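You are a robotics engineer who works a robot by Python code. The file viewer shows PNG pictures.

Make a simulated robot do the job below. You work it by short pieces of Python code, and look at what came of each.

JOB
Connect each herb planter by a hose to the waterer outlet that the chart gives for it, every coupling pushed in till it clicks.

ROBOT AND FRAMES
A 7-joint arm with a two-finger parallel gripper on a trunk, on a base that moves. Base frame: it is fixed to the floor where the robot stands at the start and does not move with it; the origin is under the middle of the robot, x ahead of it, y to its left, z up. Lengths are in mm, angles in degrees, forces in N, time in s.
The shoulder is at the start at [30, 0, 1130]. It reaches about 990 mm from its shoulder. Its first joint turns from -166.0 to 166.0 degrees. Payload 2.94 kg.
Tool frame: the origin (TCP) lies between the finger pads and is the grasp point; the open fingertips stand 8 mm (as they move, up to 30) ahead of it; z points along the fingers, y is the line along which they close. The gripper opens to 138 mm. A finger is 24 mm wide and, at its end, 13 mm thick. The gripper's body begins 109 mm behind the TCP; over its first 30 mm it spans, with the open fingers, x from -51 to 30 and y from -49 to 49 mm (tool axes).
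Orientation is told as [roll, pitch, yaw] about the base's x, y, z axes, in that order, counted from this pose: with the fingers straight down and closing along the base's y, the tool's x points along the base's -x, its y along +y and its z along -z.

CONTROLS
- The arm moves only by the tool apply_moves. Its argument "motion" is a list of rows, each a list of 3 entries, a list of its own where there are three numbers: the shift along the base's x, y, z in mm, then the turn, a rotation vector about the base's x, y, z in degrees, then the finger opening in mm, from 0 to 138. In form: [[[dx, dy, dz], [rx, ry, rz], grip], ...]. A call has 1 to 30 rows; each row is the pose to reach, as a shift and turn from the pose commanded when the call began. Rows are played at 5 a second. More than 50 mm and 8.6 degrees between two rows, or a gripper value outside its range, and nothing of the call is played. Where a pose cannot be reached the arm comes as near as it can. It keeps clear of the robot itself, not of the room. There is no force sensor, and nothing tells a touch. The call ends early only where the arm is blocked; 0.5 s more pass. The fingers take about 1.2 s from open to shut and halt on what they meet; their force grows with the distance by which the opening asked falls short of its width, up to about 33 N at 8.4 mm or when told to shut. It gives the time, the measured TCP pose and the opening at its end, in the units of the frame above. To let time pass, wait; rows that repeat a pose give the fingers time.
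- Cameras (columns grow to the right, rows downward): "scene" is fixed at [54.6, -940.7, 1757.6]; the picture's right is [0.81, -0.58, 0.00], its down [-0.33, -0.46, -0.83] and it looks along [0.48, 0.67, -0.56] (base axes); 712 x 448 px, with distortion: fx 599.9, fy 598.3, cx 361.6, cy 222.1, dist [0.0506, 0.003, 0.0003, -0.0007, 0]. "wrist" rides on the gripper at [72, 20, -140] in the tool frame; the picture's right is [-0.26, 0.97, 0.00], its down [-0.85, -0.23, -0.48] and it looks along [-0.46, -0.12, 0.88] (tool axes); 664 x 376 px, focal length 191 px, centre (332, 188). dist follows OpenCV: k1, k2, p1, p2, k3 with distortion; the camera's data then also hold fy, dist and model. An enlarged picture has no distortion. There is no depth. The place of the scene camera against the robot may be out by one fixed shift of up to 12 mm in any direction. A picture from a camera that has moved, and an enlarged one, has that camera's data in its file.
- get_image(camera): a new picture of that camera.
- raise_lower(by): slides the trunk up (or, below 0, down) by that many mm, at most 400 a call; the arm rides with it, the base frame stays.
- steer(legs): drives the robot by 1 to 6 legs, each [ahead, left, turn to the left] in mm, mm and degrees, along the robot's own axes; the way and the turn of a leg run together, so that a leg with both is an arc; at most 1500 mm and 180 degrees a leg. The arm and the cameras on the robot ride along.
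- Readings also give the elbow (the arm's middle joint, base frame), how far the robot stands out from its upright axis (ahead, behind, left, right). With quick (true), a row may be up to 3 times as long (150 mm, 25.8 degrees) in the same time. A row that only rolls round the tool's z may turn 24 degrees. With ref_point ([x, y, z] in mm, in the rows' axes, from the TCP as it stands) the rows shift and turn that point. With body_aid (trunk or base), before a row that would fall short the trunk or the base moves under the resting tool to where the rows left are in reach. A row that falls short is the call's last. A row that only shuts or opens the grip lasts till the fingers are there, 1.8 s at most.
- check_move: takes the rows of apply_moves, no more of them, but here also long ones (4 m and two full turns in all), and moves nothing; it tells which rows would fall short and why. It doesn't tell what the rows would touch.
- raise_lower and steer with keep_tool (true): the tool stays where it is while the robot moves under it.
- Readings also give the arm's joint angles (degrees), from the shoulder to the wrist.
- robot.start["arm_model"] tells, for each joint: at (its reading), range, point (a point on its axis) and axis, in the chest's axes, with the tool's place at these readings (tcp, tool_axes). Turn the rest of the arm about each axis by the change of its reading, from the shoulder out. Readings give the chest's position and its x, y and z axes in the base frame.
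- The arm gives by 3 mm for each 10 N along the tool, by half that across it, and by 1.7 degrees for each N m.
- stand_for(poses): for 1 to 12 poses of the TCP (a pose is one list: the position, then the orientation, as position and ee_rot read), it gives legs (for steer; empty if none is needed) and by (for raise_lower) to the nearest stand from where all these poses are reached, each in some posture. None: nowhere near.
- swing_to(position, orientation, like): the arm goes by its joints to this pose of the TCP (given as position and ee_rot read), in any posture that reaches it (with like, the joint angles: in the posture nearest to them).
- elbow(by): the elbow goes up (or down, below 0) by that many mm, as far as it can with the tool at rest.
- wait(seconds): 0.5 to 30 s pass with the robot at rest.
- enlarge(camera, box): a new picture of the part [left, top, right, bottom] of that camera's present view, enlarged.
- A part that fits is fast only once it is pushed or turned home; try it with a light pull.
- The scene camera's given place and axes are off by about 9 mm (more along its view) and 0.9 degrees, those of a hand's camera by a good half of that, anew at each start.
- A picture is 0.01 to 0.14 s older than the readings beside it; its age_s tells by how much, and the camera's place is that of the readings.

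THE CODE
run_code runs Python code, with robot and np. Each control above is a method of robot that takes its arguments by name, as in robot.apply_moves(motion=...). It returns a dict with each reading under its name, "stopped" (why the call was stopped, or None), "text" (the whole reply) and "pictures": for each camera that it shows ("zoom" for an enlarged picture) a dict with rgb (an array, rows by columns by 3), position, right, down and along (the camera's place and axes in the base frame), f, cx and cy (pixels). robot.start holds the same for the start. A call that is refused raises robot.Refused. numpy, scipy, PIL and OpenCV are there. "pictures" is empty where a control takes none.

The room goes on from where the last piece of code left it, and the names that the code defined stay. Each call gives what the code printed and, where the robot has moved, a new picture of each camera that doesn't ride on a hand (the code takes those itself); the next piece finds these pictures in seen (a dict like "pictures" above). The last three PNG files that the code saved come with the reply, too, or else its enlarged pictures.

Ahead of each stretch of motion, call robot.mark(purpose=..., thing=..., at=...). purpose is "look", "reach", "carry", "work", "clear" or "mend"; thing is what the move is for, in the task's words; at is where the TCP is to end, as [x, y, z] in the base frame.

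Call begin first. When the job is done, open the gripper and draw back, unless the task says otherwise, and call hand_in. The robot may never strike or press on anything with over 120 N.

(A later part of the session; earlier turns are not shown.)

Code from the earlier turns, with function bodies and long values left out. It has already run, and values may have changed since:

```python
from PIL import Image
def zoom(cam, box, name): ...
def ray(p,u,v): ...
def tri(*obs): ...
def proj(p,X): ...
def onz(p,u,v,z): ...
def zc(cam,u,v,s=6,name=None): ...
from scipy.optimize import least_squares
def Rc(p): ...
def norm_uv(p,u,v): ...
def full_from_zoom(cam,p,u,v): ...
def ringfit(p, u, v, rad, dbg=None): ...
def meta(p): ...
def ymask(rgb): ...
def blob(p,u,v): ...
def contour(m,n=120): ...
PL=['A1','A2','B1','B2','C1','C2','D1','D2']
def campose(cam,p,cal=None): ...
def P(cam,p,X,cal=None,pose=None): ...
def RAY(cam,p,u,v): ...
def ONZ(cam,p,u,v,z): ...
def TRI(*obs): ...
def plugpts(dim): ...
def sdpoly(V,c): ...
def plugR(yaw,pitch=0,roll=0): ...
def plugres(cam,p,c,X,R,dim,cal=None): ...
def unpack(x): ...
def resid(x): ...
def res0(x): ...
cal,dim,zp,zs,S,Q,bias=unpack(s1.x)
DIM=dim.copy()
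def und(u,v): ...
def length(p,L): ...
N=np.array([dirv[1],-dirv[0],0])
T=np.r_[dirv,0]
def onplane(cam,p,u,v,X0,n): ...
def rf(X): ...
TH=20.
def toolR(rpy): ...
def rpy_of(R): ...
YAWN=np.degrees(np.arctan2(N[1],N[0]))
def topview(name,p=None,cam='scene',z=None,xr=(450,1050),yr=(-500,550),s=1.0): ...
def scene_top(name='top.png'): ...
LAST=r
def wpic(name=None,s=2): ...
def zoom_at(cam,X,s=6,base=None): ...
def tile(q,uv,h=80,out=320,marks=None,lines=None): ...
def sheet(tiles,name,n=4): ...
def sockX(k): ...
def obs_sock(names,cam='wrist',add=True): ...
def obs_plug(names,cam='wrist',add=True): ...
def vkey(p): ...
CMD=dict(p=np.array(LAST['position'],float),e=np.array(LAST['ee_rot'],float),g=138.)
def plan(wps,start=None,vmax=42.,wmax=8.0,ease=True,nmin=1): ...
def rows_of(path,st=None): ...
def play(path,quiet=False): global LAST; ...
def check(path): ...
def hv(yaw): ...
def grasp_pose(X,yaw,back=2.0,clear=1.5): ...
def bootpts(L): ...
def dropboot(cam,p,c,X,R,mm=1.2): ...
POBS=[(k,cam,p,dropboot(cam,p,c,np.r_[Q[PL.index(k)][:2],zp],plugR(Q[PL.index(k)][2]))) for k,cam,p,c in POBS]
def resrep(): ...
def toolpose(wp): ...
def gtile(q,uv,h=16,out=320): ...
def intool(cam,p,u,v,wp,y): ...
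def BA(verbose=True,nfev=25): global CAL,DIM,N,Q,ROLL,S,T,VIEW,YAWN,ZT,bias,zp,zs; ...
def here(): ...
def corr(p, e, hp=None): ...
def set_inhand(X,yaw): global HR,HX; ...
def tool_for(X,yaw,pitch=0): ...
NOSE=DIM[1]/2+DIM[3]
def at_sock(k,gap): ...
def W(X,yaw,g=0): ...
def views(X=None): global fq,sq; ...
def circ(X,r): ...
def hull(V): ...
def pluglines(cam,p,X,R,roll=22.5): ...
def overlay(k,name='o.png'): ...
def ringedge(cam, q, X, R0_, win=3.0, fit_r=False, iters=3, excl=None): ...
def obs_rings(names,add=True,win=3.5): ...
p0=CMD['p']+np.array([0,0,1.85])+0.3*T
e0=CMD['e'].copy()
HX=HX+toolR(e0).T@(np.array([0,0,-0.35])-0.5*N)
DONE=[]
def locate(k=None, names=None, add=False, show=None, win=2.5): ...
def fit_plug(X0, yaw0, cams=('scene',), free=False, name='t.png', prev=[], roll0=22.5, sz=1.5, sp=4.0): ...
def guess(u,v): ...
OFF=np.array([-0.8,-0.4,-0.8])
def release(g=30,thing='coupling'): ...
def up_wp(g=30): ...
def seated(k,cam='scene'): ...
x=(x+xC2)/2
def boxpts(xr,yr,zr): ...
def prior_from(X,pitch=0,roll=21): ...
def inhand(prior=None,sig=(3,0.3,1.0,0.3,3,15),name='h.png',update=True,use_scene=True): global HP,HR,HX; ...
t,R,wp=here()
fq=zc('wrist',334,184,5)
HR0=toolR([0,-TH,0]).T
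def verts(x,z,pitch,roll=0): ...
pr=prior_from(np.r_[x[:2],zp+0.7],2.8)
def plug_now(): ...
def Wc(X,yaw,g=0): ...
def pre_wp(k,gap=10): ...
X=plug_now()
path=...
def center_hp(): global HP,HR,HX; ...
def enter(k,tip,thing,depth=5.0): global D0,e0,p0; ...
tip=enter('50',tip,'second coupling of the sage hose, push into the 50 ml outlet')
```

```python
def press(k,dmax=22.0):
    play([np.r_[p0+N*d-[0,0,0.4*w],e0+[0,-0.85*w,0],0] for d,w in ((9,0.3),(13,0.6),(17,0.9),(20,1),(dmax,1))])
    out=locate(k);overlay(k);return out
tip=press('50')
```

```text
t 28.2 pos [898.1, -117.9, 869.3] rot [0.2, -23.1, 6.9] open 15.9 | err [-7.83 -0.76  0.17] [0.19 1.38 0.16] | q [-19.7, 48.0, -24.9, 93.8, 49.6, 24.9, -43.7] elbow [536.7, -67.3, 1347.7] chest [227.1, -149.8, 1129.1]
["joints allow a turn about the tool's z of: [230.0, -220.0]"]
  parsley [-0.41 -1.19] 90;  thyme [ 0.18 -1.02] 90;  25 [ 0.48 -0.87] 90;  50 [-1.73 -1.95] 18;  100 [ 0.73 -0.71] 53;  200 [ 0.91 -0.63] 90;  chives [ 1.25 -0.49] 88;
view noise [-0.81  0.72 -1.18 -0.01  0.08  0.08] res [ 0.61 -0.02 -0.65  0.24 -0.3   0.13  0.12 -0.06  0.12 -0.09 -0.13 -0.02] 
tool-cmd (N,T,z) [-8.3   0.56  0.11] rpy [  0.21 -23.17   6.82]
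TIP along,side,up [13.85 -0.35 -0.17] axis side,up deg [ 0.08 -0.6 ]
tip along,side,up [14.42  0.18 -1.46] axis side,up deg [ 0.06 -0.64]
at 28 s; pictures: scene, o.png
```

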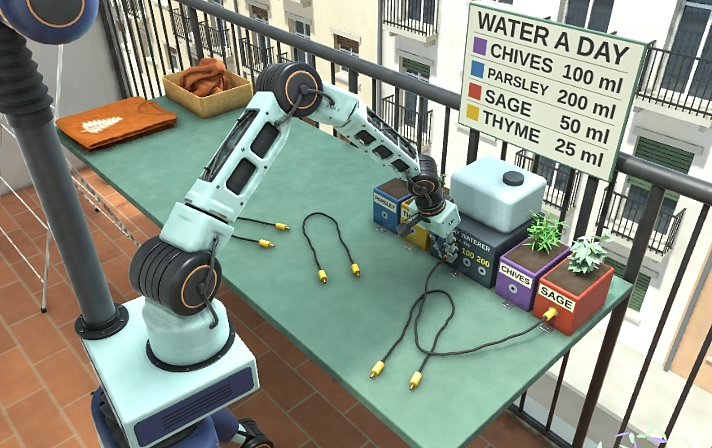

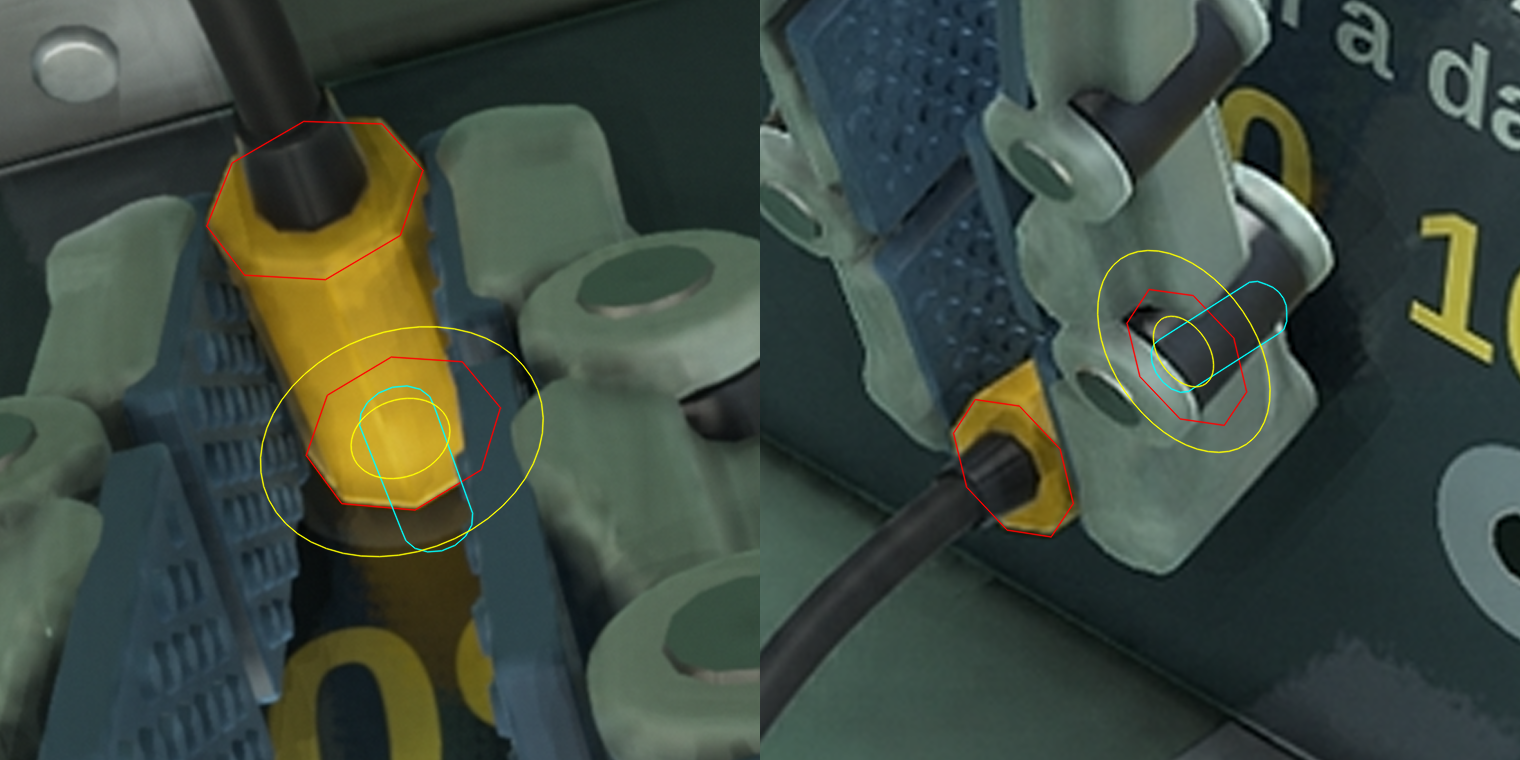

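```python
def pull(k,tip,thing):
    robot.mark(purpose='work',thing=thing,at=[float(a) for a in p0+N*(tip[0]-3.5)])
    play([np.r_[p0+N*(tip[0]+1.5),e0+[0,-0.3,0],0],np.r_[p0+N*(tip[0]-3.5),e0,0]])
    out=locate(k);print('moved back by',tip[0]-out[0]);return out
t2=pull('50',tip,'50 ml coupling, light pull to check')
scene_top()
```

```text
t 28.9 pos [897.8, -117.9, 869.2] rot [0.0, -24.0, 6.8] open 15.9 | err [ 3.44  0.62 -0.33] [-0.01 -0.37  0.06] | q [-19.1, 47.0, -23.7, 95.3, 50.2, 23.0, -45.0] elbow [533.6, -70.0, 1352.9] chest [229.9, -149.3, 1131.3]
["joints allow a turn about the tool's z of: [230.0, -220.0]"]
  parsley [-1.84  1.77] 90;  thyme [-0.76  1.7 ] 90;  25 [0.03 1.65] 90;  50 [-0.38 -2.57] 21;  100 [1.   1.61] 52;  200 [1.38 1.57] 90;  chives [2.44 1.53] 90;
view noise [-0.52 -0.85 -0.98  0.06 -0.05 -0.03] res [ 0.19 -0.17 -0.4   0.06  0.15 -0.06 -0.09 -0.02  0.32 -0.11 -0.45  0.06] 
tool-cmd (N,T,z) [ 3.1   0.54 -0.33] rpy [  0.1  -23.77   6.86]
TIP along,side,up [13.86 -0.42  0.2 ] axis side,up deg [ 0.07 -0.01]
moved back by -0.01448072029357661
at 29 s; pictures: scene, top.png
```

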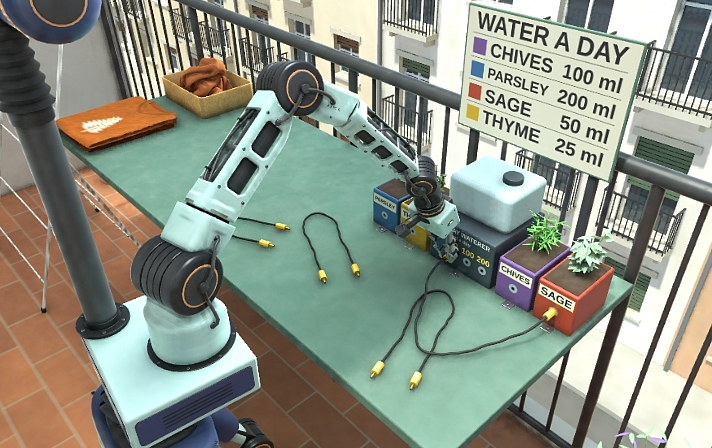

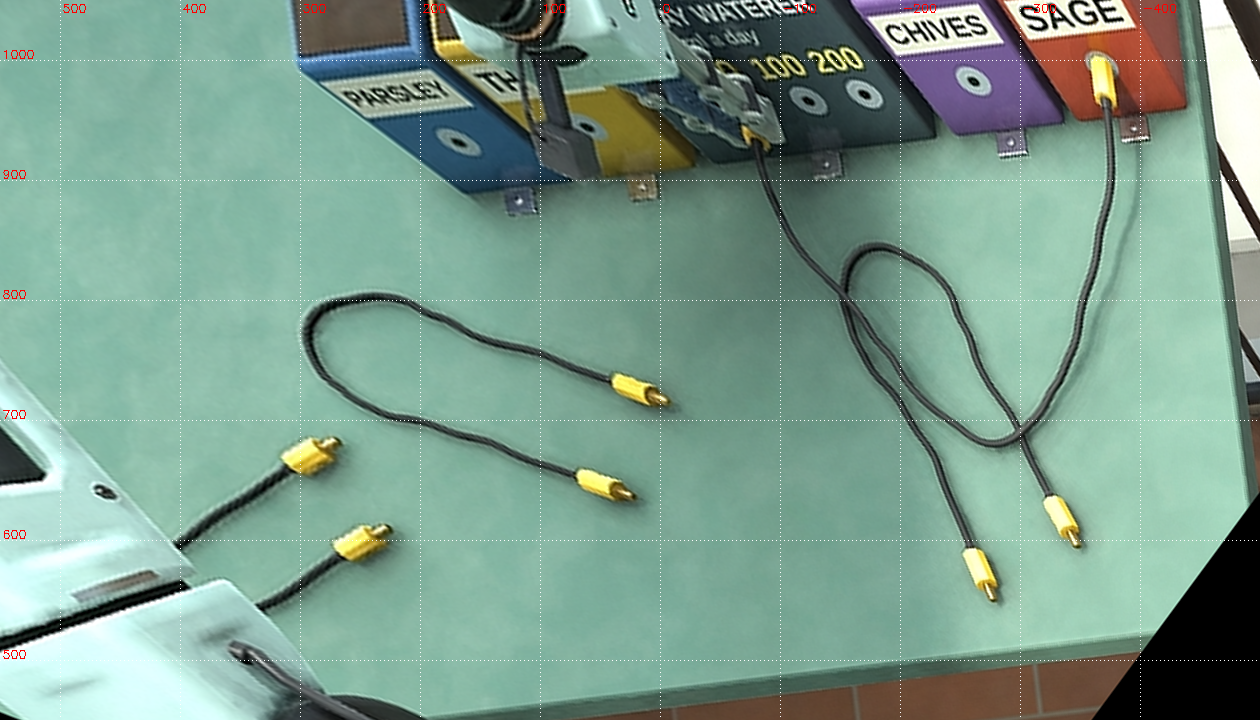

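```python
DONE.append('50')
OFF=np.array([-0.6,0.0,-0.4])
xs,obs_=fit_plug(np.r_[Q[PL.index('D2')][:2],zp],Q[PL.index('D2')][2])
gp,ge=grasp_pose(xs,xs[3],back=2.5,clear=1.2)
path=plan([up_wp(),([765,-215,950],[0,-TH,-62],30),(gp-OFF+[0,0,42],ge,32)],start=dict(CMD,g=30));print(len(path));check(path)
release(30,'50 ml coupling')
robot.mark(purpose='reach',thing='first coupling of the chives hose',at=[float(a) for a in gp])
play(path)
x,ob=fit_plug(xs[:3],xs[3],cams=('wrist',),prev=obs_)
sheet([seated('50'),seated('sage')],'s.png',2)
wpic('w.png');
```

```text
plug [ 616.79 -337.58  807.1  -151.3     0.54   21.18] rms 0.4386125178717928
22
every row is in reach
t 34.9 pos [627.6, -333.1, 876.3] rot [-0.1, -20.0, -151.3] open 32.9 | err [-0.98 -1.65  1.  ] [-0.1  0.   0. ] | q [-33.6, 70.3, -74.8, 108.1, 53.6, 68.7, 89.4] elbow [563.0, 8.7, 1241.9] chest [230.1, -149.1, 1130.7]
["joints allow a turn about the tool's z of: [90.0, -350.0]"]
plug [ 617.15 -337.48  806.63 -151.15    0.17   21.52] rms 0.6396358107857831
50 gap,roll,yaw,pitch [64.56 16.02 -0.11 29.21] med 22.82634154826207
sage gap,roll,yaw,pitch [-0.25 21.1  -0.56 -0.36] med 0.34383765797966026
at 35 s; pictures: scene, t.png, s.png, w.png
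```

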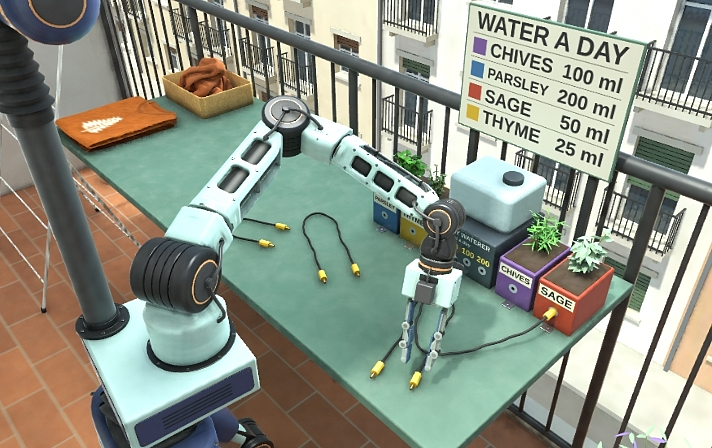

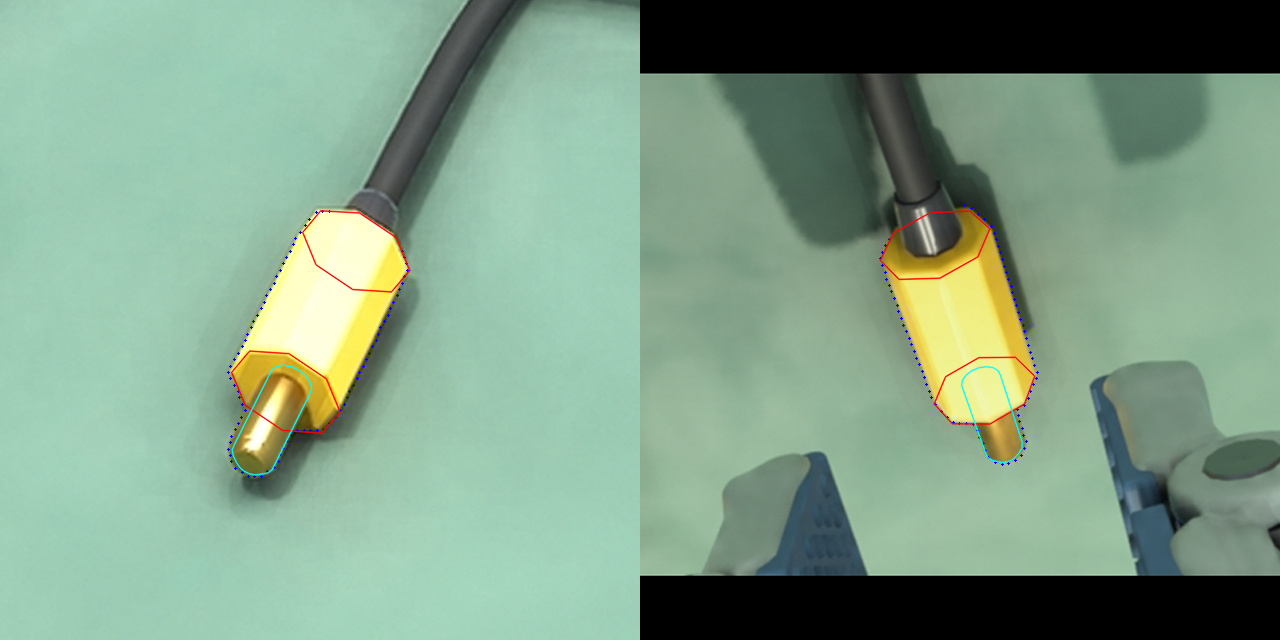

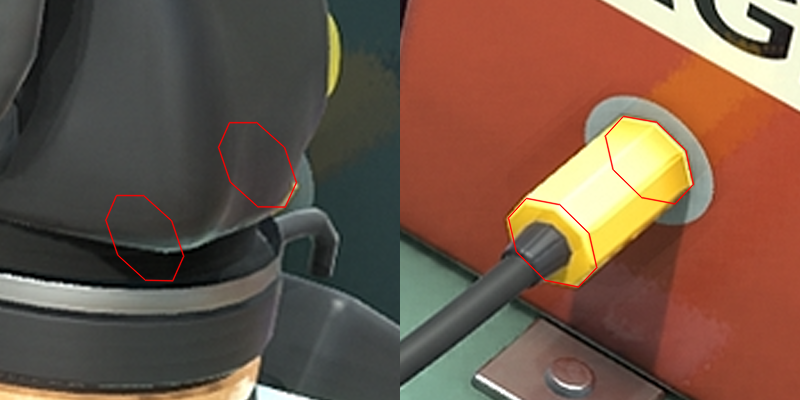

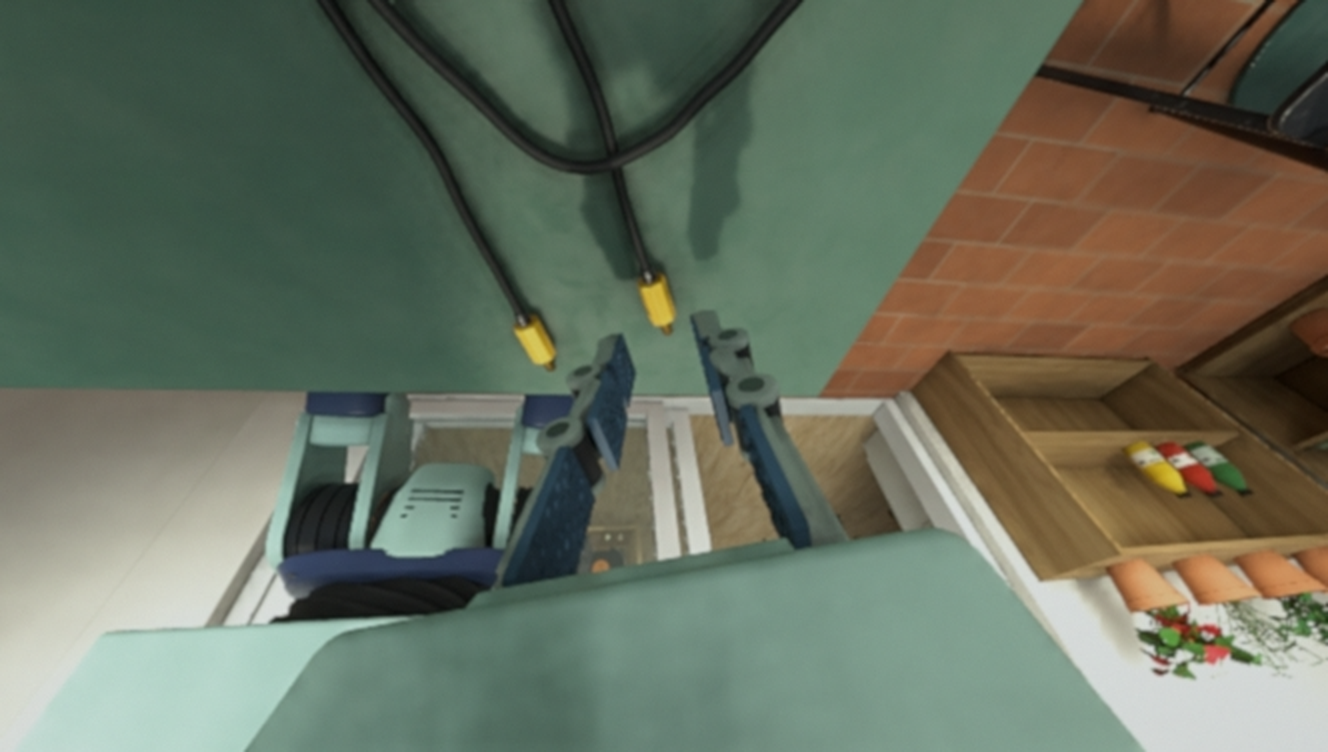

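```python
def est_off(w=0.65):
    t,R,_=here();m=((t-CMD['p'])+(np.array(LAST['position'])-CMD['p']))/2;o=w*m+(1-w)*np.array([-0.6,0,-0.3]);print('offset',o,'cam',t-CMD['p']);return o
def grasp(x,thing,back=2.5,g=30,clear=1.2):
    global OFF
    OFF=est_off();gp,ge=grasp_pose(x,x[3],back=back,clear=clear);ge[2]=CMD['e'][2]+((ge[2]-CMD['e'][2]+180)%360-180);cp=gp-OFF
    robot.mark(purpose='reach',thing=thing,at=[float(a) for a in gp])
    path=plan([(cp,ge,CMD['g'])],vmax=22)
    play(np.vstack([path,[np.r_[cp,ge,0]]]))
    pr=prior_from(np.r_[x[:2],zp+13.7*np.sin(np.radians(max(x[4],0)))],x[4])
    inhand(pr,sig=(2,0.05,0.5,0.05,1.5,15),use_scene=False);center_hp()
x=(x+xs)/2
grasp(x,'first coupling of the chives hose')
```

```text
offset [-0.69 -0.55  0.35] cam [-0.5  -0.04  0.38]
t 36.5 pos [628.0, -330.9, 833.4] rot [-0.3, -20.2, -151.4] open 16.0 | err [-0.85 -0.06  0.85] [-0.3  -0.2  -0.18] | q [-32.1, 73.3, -70.1, 107.8, 57.0, 65.0, 89.9] elbow [572.4, 7.4, 1223.6] chest [230.1, -149.1, 1130.7]
["joints allow a turn about the tool's z of: [90.0, -350.0]"]
inhand [-4.39  0.01 29.91  0.   -1.59 22.25] prior [-3.17  0.   28.61  0.    0.35 21.  ] scene shift [0. 0. 0.] rms 0.22581334350540302 [83]
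at 37 s; pictures: scene, h.png
```

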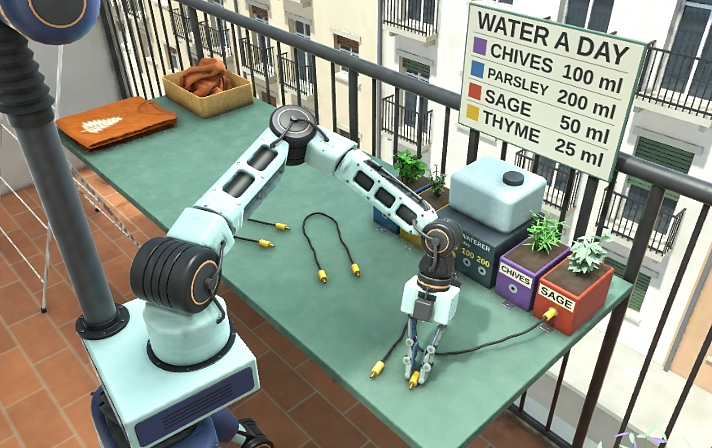

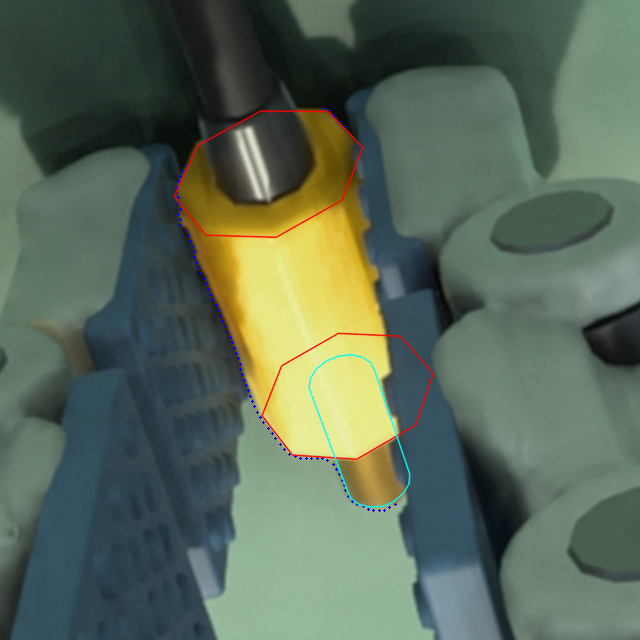

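```python
OFF=est_off(0.7)
pr=prior_from(np.r_[x[:2],zp],0.0)
inhand(pr,sig=(2,0.4,0.3,0.2,1.0,15),use_scene=True);center_hp()
views()
```

```text
offset [-0.69 -0.02  0.17] cam [-0.61 -0.   -0.11]
inhand [-3.94  0.21 28.58 -0.1  -0.01 21.92] prior [-3.44  0.   28.61  0.    0.   21.  ] scene shift [-0.13  1.62  0.16] rms 0.3935015246112209 [83, 88]
at 37 s; pictures: h.png, f.png, s.png
```

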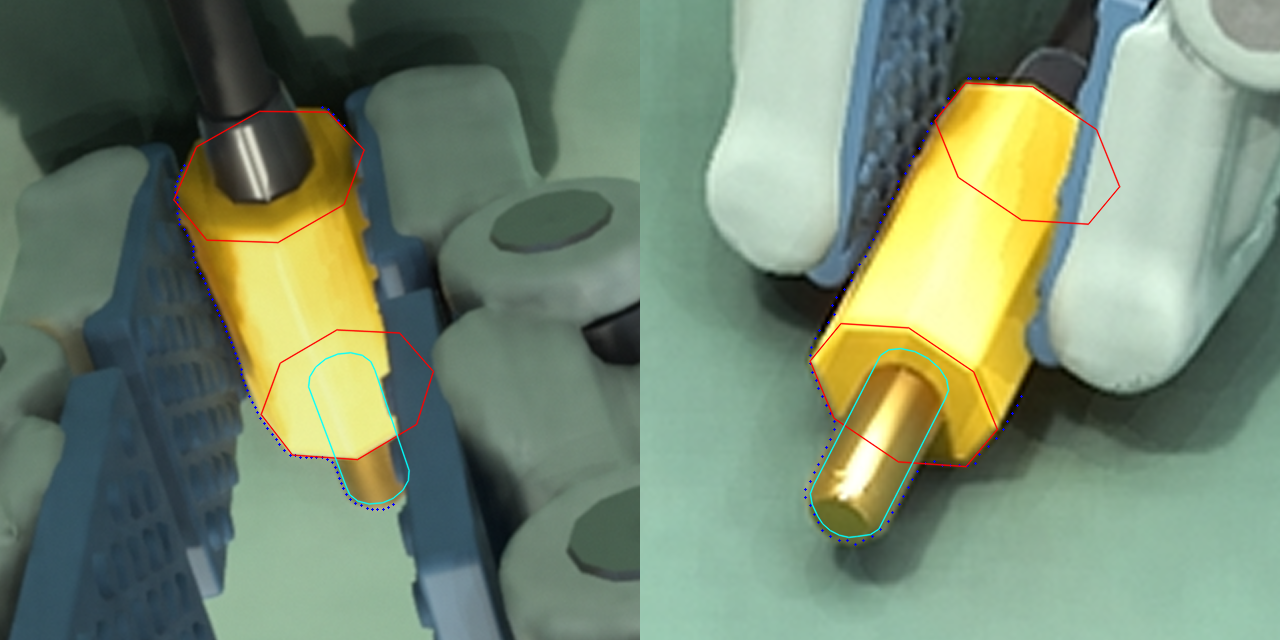

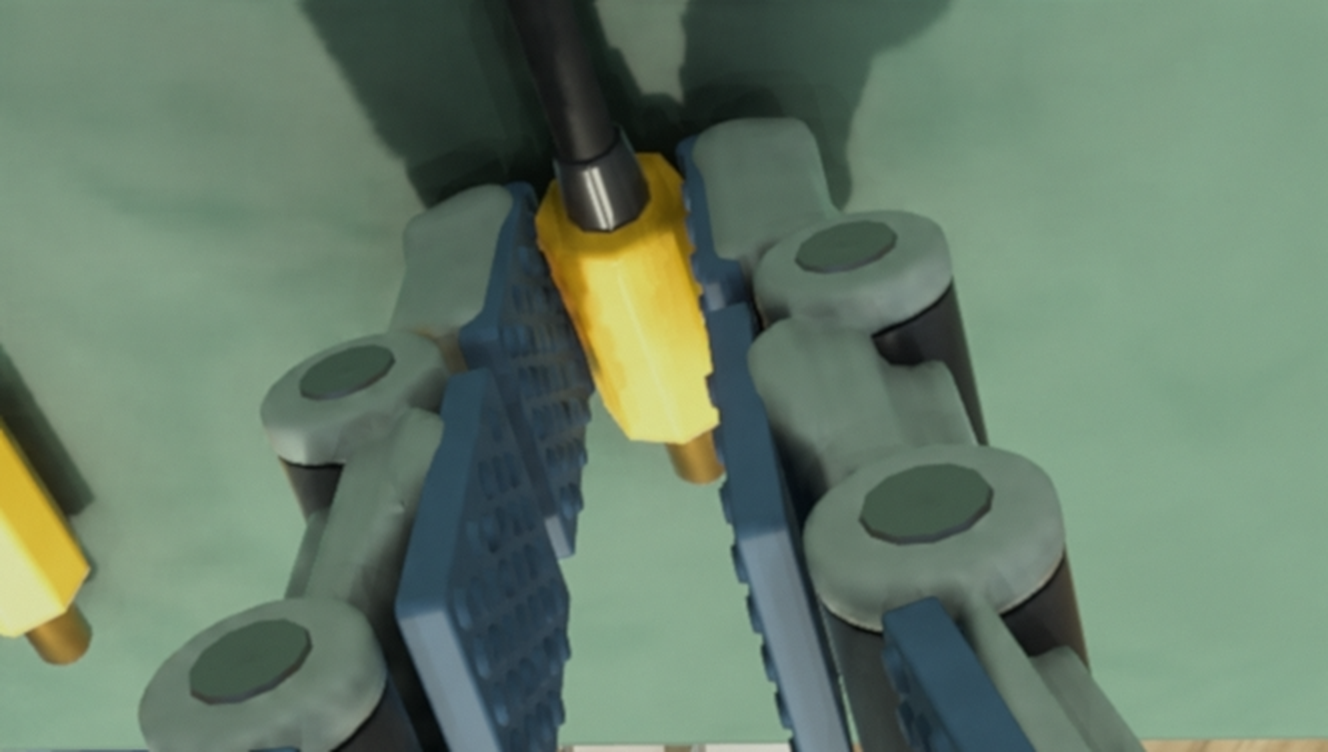

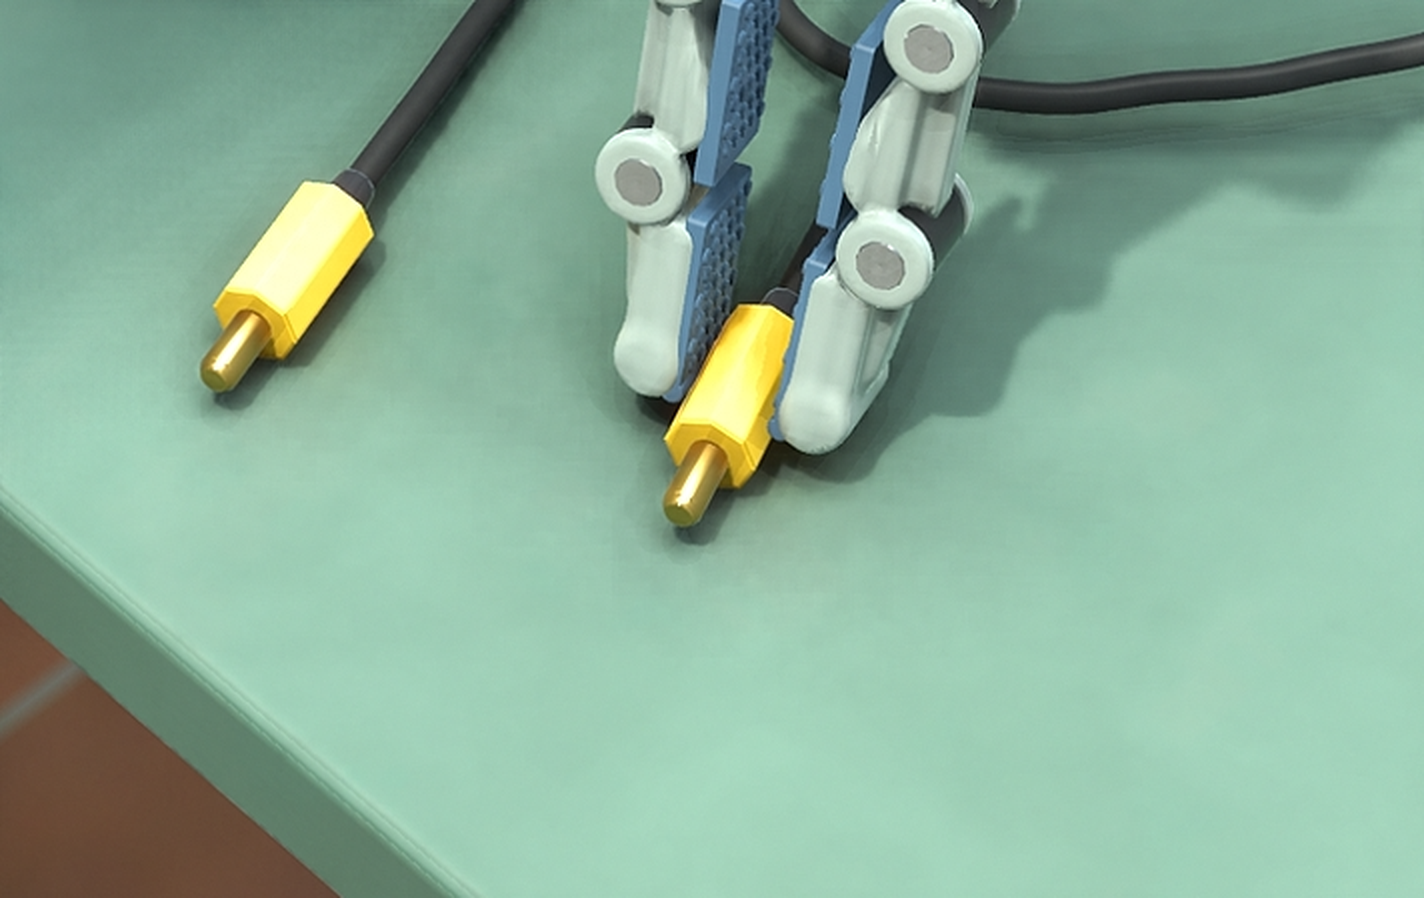

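```python
OFF=np.array([-0.5,0.6,-0.3])
X=plug_now()
path=plan([Wc(X+[0,-6,40],-146),Wc([660,-345,900],-98),Wc([770,-245,900],-35),Wc(sockX('100')-N*(NOSE+50)+[0,-5,10],YAWN-2),pre_wp('100')],vmax=36,wmax=7.5);print(len(path));check(path)
robot.mark(purpose='carry',thing='first coupling of the chives hose, to the 100 ml outlet',at=[float(a) for a in path[-1,:3]])
play(path)
hp=HP.copy();inhand(sig=(0.7,0.4,0.3,0.2,1,10),use_scene=False,update=False);tip=locate('100',add=True);overlay('100')
```

```text
24
every row is in reach
t 41.9 pos [877.2, -164.9, 870.2] rot [0.2, -19.9, 7.0] open 16.0 | err [-0.36  0.56  0.59] [0.2  0.09 0.17] | q [-15.6, 46.2, -25.6, 95.9, 47.9, 28.3, -47.2] elbow [531.4, -89.4, 1357.6] chest [229.0, -148.7, 1130.1]
["joints allow a turn about the tool's z of: [230.0, -210.0]"]
inhand [-4.01  0.21 28.59 -0.01 -0.12 33.42] prior [-3.94  0.   28.58  0.   -0.01 21.92] scene shift [0. 0. 0.] rms 0.4990085321208944 [83]
  parsley [-0.72 -0.19] 89;  thyme [-0.44 -0.23] 90;  25 [-0.36 -0.26] 90;  100 [-0.25 -0.26] 42;  200 [ 0.66 -2.67] 8;  chives [ 0.24 -0.3 ] 87;
view noise [ 0.13  0.07 -0.66 -0.02 -0.01 -0.01] res [ 0.08 -0.09 -0.29  0.11  0.4  -0.02  0.43 -0.11 -0.38  0.1 ] 
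tool-cmd (N,T,z) [-1.91  0.79  0.61] rpy [  0.2  -19.84   6.92]
TIP along,side,up [-11.55   0.34   0.81] axis side,up deg [ 0.16 -0.15]
tip along,side,up [-11.18   0.18   0.25] axis side,up deg [ 0.16 -0.17]
at 42 s; pictures: scene, h.png, o.png
```

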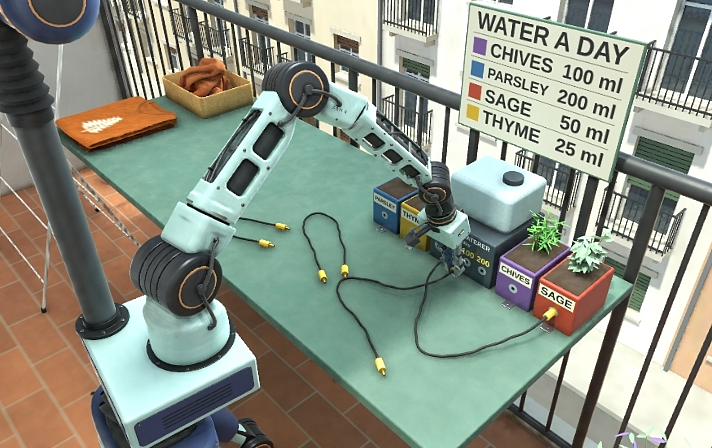

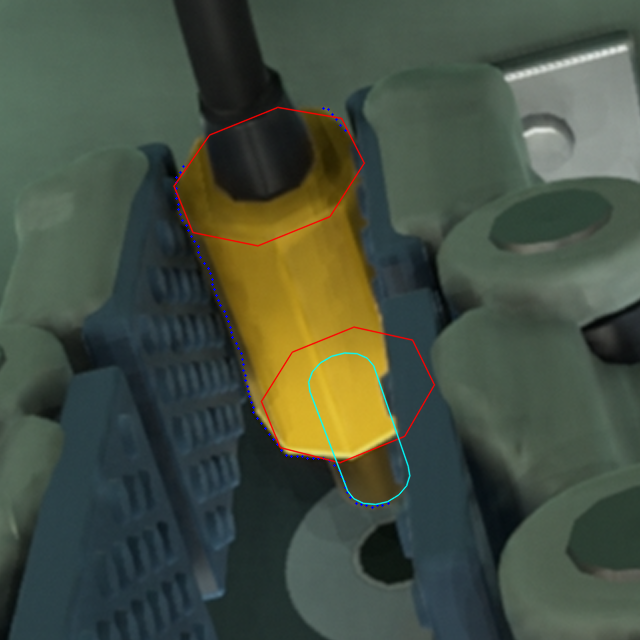

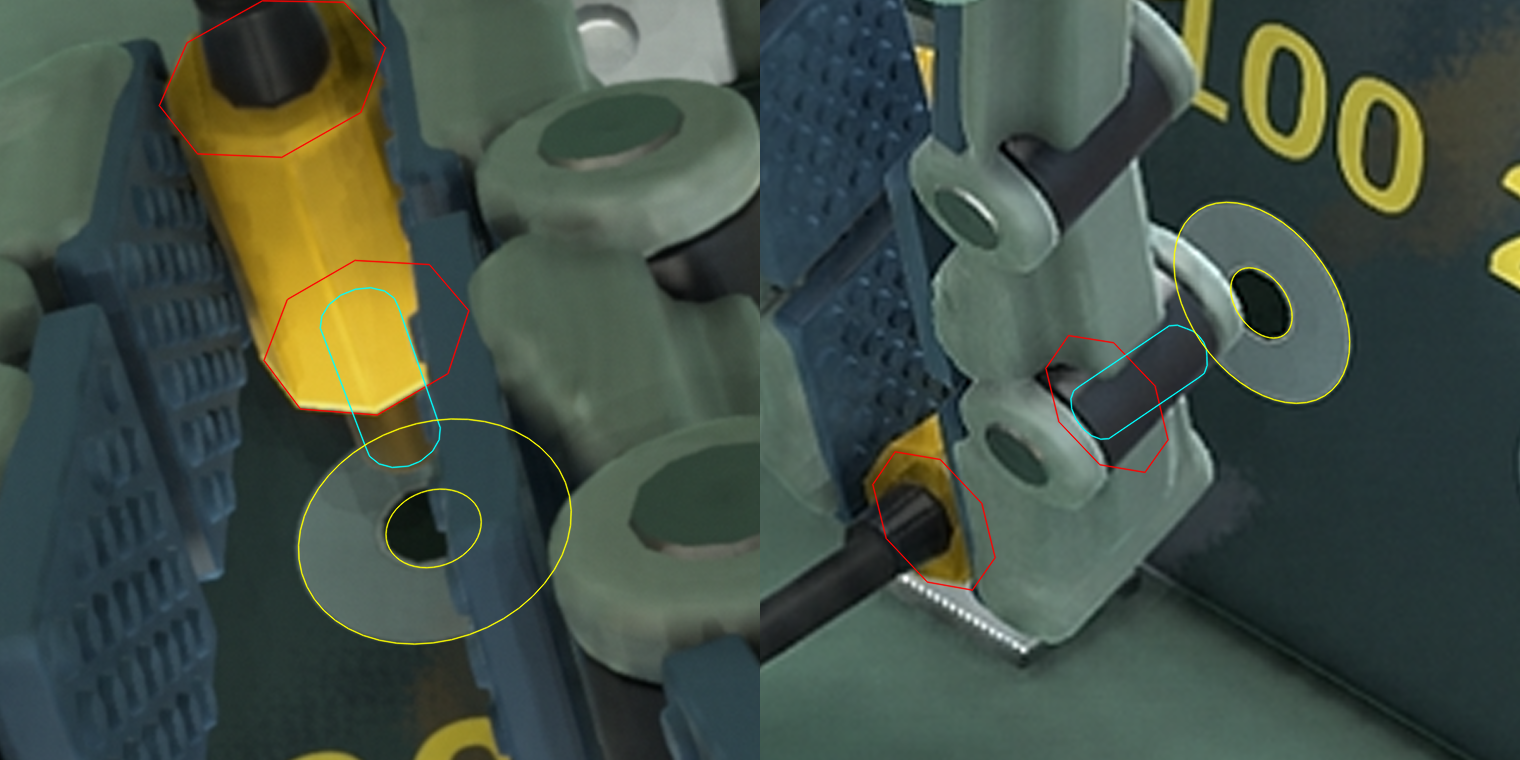

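```python
tip=enter('100',tip,'first coupling of the chives hose, push into the 100 ml outlet')
```

```text
t 43.0 pos [892.2, -163.2, 868.6] rot [0.1, -19.6, 7.0] open 16.0 | err [-1.84  0.63 -0.2 ] [0.1  0.39 0.17] | q [-15.7, 48.7, -26.4, 91.7, 46.8, 30.6, -44.7] elbow [542.6, -87.4, 1342.7] chest [228.7, -148.6, 1130.1]
["joints allow a turn about the tool's z of: [230.0, -210.0]"]
  parsley [-0.28  0.64] 87;  thyme [0.18 0.63] 89;  25 [0.36 0.59] 90;  100 [0.57 0.68] 38;  200 [0.66 0.48] 39;  chives [0.94 0.59] 90;
view noise [-0.68 -0.18 -0.07  0.03  0.01 -0.01] res [ 0.31 -0.12 -0.64  0.1   0.03  0.06  0.08 -0.26  0.17  0.22 -0.12 -0.08] 
tool-cmd (N,T,z) [-2.94  0.65 -0.26] rpy [  0.19 -19.58   6.88]
TIP along,side,up [ 3.86 -0.18 -1.06] axis side,up deg [ 0.12 -0.41]
tip along,side,up [ 4.26  0.37 -0.82] axis side,up deg [ 0.1  -0.38]
at 43 s; pictures: scene, o.png
```

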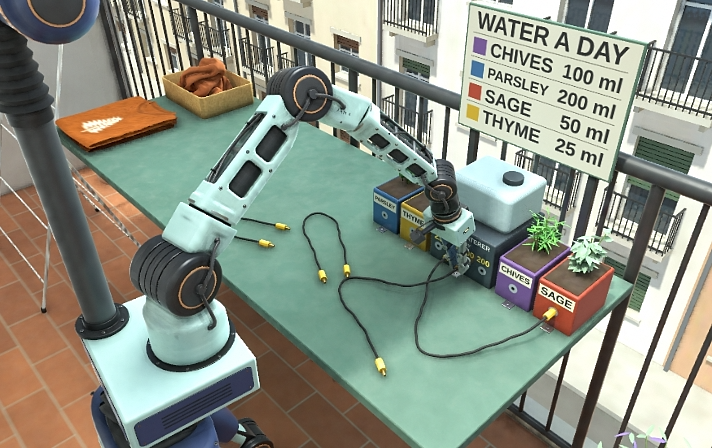

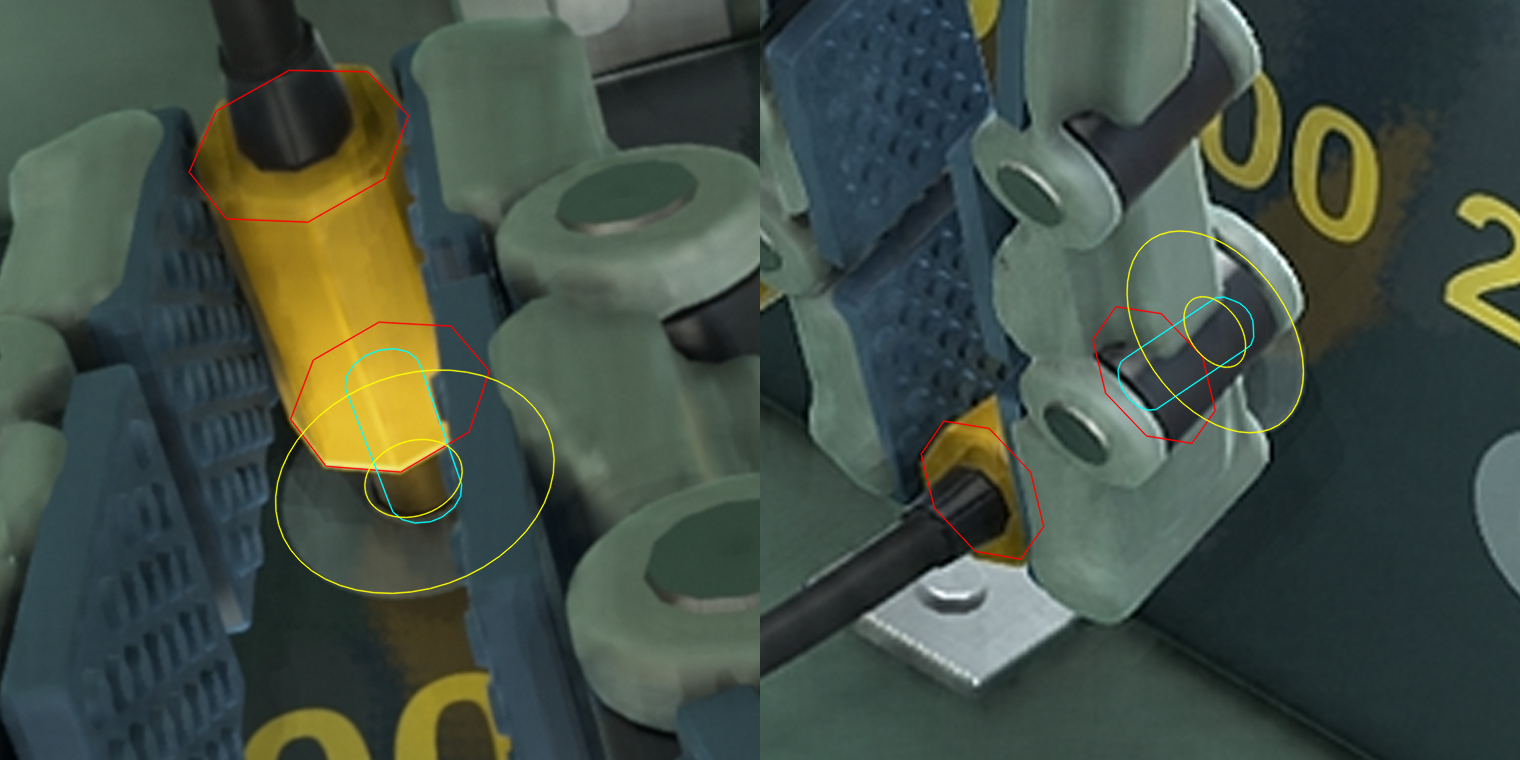

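```python
p0=p0+[0,0,0.5]
tip=press('100')
if tip[0]>13.2: t2=pull('100',tip,'100 ml coupling, light pull to check')
scene_top()
```

```text
t 44.2 pos [901.0, -163.9, 867.9] rot [0.3, -19.5, 6.9] open 16.0 | err [-9.92 -2.09 -1.  ] [0.3  1.34 0.07] | q [-15.7, 50.2, -26.9, 88.8, 46.1, 32.0, -43.1] elbow [549.1, -84.4, 1334.7] chest [226.5, -148.5, 1129.1]
["joints allow a turn about the tool's z of: [230.0, -200.0]"]
  parsley [-2.13  0.69] 90;  thyme [-1.47  0.75] 90;  25 [-1.06  0.78] 90;  100 [ 2.18 -2.89] 20;  200 [-0.38  0.82] 42;  chives [0.2  0.86] 90;
view noise [ 0.31 -0.52 -0.58  0.05  0.03  0.01] res [ 0.11  0.02 -0.3   0.02  0.41 -0.16  0.31 -0.09 -0.28 -0.02] 
tool-cmd (N,T,z) [-9.78  0.44 -0.61] rpy [  0.23 -19.41   6.88]
TIP along,side,up [13.94 -0.36 -1.43] axis side,up deg [ 0.13 -0.57]
tip along,side,up [14.71 -0.98 -1.35] axis side,up deg [ 0.12 -0.53]
t 45.0 pos [900.7, -164.0, 868.0] rot [0.1, -20.2, 7.1] open 16.0 | err [ 1.26 -0.81 -1.3 ] [ 0.1  -0.21  0.27] | q [-15.3, 49.3, -26.0, 90.3, 46.6, 30.4, -44.3] elbow [546.0, -86.9, 1340.4] chest [229.1, -148.9, 1130.0]
["joints allow a turn about the tool's z of: [230.0, -210.0]"]
  parsley [ 1.12 -1.6 ] 86;  thyme [ 0.9  -1.55] 76;  25 [ 0.46 -1.32] 90;  100 [ 1.66 -1.1 ] 15;  200 [-0.26 -1.22] 40;  chives [-0.31 -1.07] 87;
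view noise [-0.2   0.81 -0.07 -0.04  0.06  0.06] res [ 0.36 -0.11 -0.56  0.55 -0.08 -0.17  0.73 -0.08 -0.18  0.03] 
tool-cmd (N,T,z) [ 1.37  0.5  -0.89] rpy [  0.2  -20.27   6.89]
TIP along,side,up [13.91 -0.31 -0.7 ] axis side,up deg [0.13 0.28]
moved back by 0.025612327158548
at 45 s; pictures: scene, o.png, top.png
```

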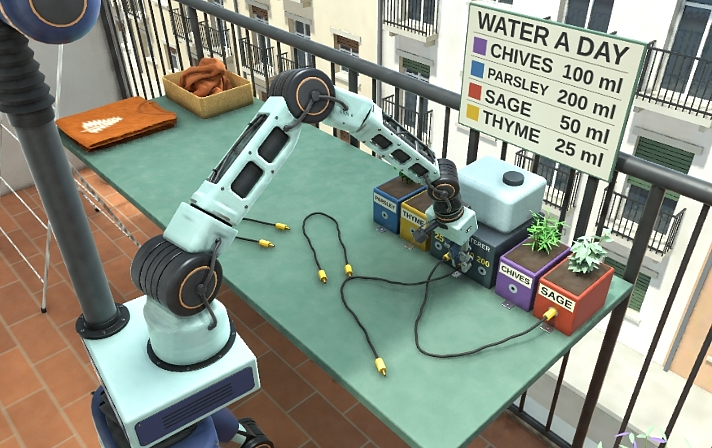

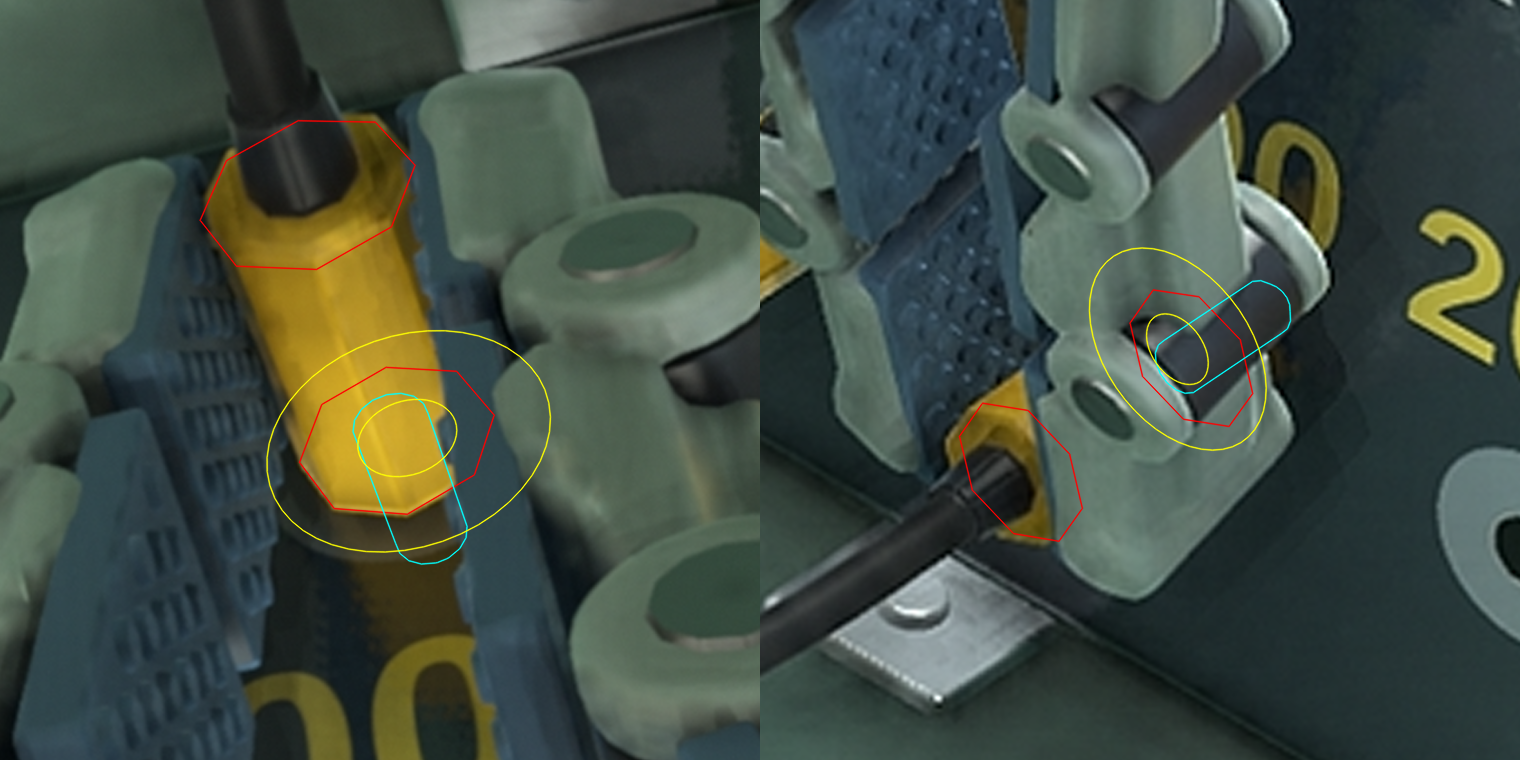

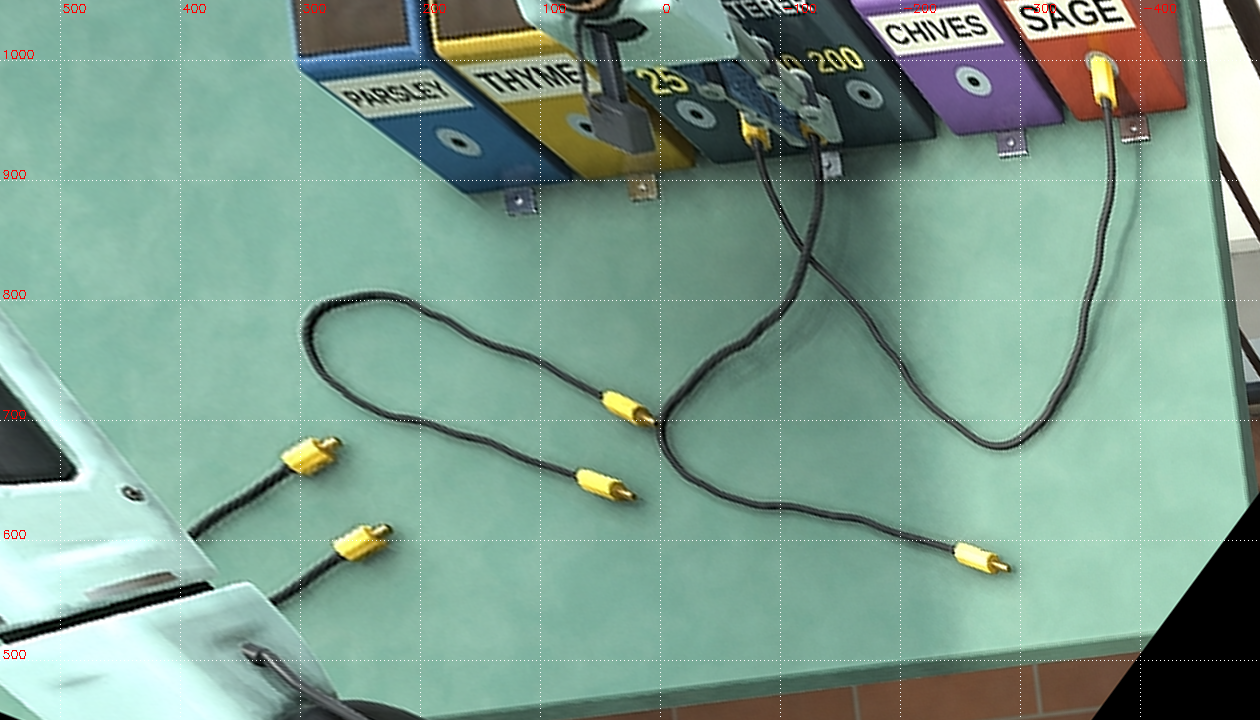

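```python
DONE.append('100')
OFF=np.array([-0.6,0.0,0.0])
xs,obs_=fit_plug(guess(381,366),-108)
gp,ge=grasp_pose(xs,xs[3],back=2.5,clear=1.2)
path=plan([up_wp(),([740,-215,945],[0,-TH,-48],30),(gp-OFF+[0,0,42],ge,32)],start=dict(CMD,g=30));print(len(path));check(path)
release(30,'100 ml coupling')
robot.mark(purpose='reach',thing='second coupling of the chives hose',at=[float(a) for a in gp])
play(path)
x,ob=fit_plug(xs[:3],xs[3],cams=('wrist',),prev=obs_)
sheet([seated('50'),seated('100')],'s.png',2)
```

```text
plug [ 582.86 -267.84  807.1  -108.89    0.69   27.04] rms 0.4050729797658811
17
every row is in reach
t 49.6 pos [587.0, -254.7, 875.3] rot [0.0, -20.1, -109.2] open 31.1 | err [-0.6   1.06  0.4 ] [ 0.   -0.1  -0.31] | q [-55.6, 57.3, -71.3, 130.5, 52.9, 43.5, 58.2] elbow [464.4, 84.5, 1316.6] chest [228.4, -149.8, 1130.9]
["joints allow a turn about the tool's z of: [130.0, -330.0]"]
plug [ 583.48 -267.66  805.93 -109.4    -0.91   25.69] rms 0.6156062073897239
50 gap,roll,yaw,pitch [-0.59 21.72  0.03 -0.47] med 0.19598103188777716
100 gap,roll,yaw,pitch [-0.37 21.77 -0.1  -2.94] med 0.233964076801924
at 50 s; pictures: scene, t.png, s.png
```

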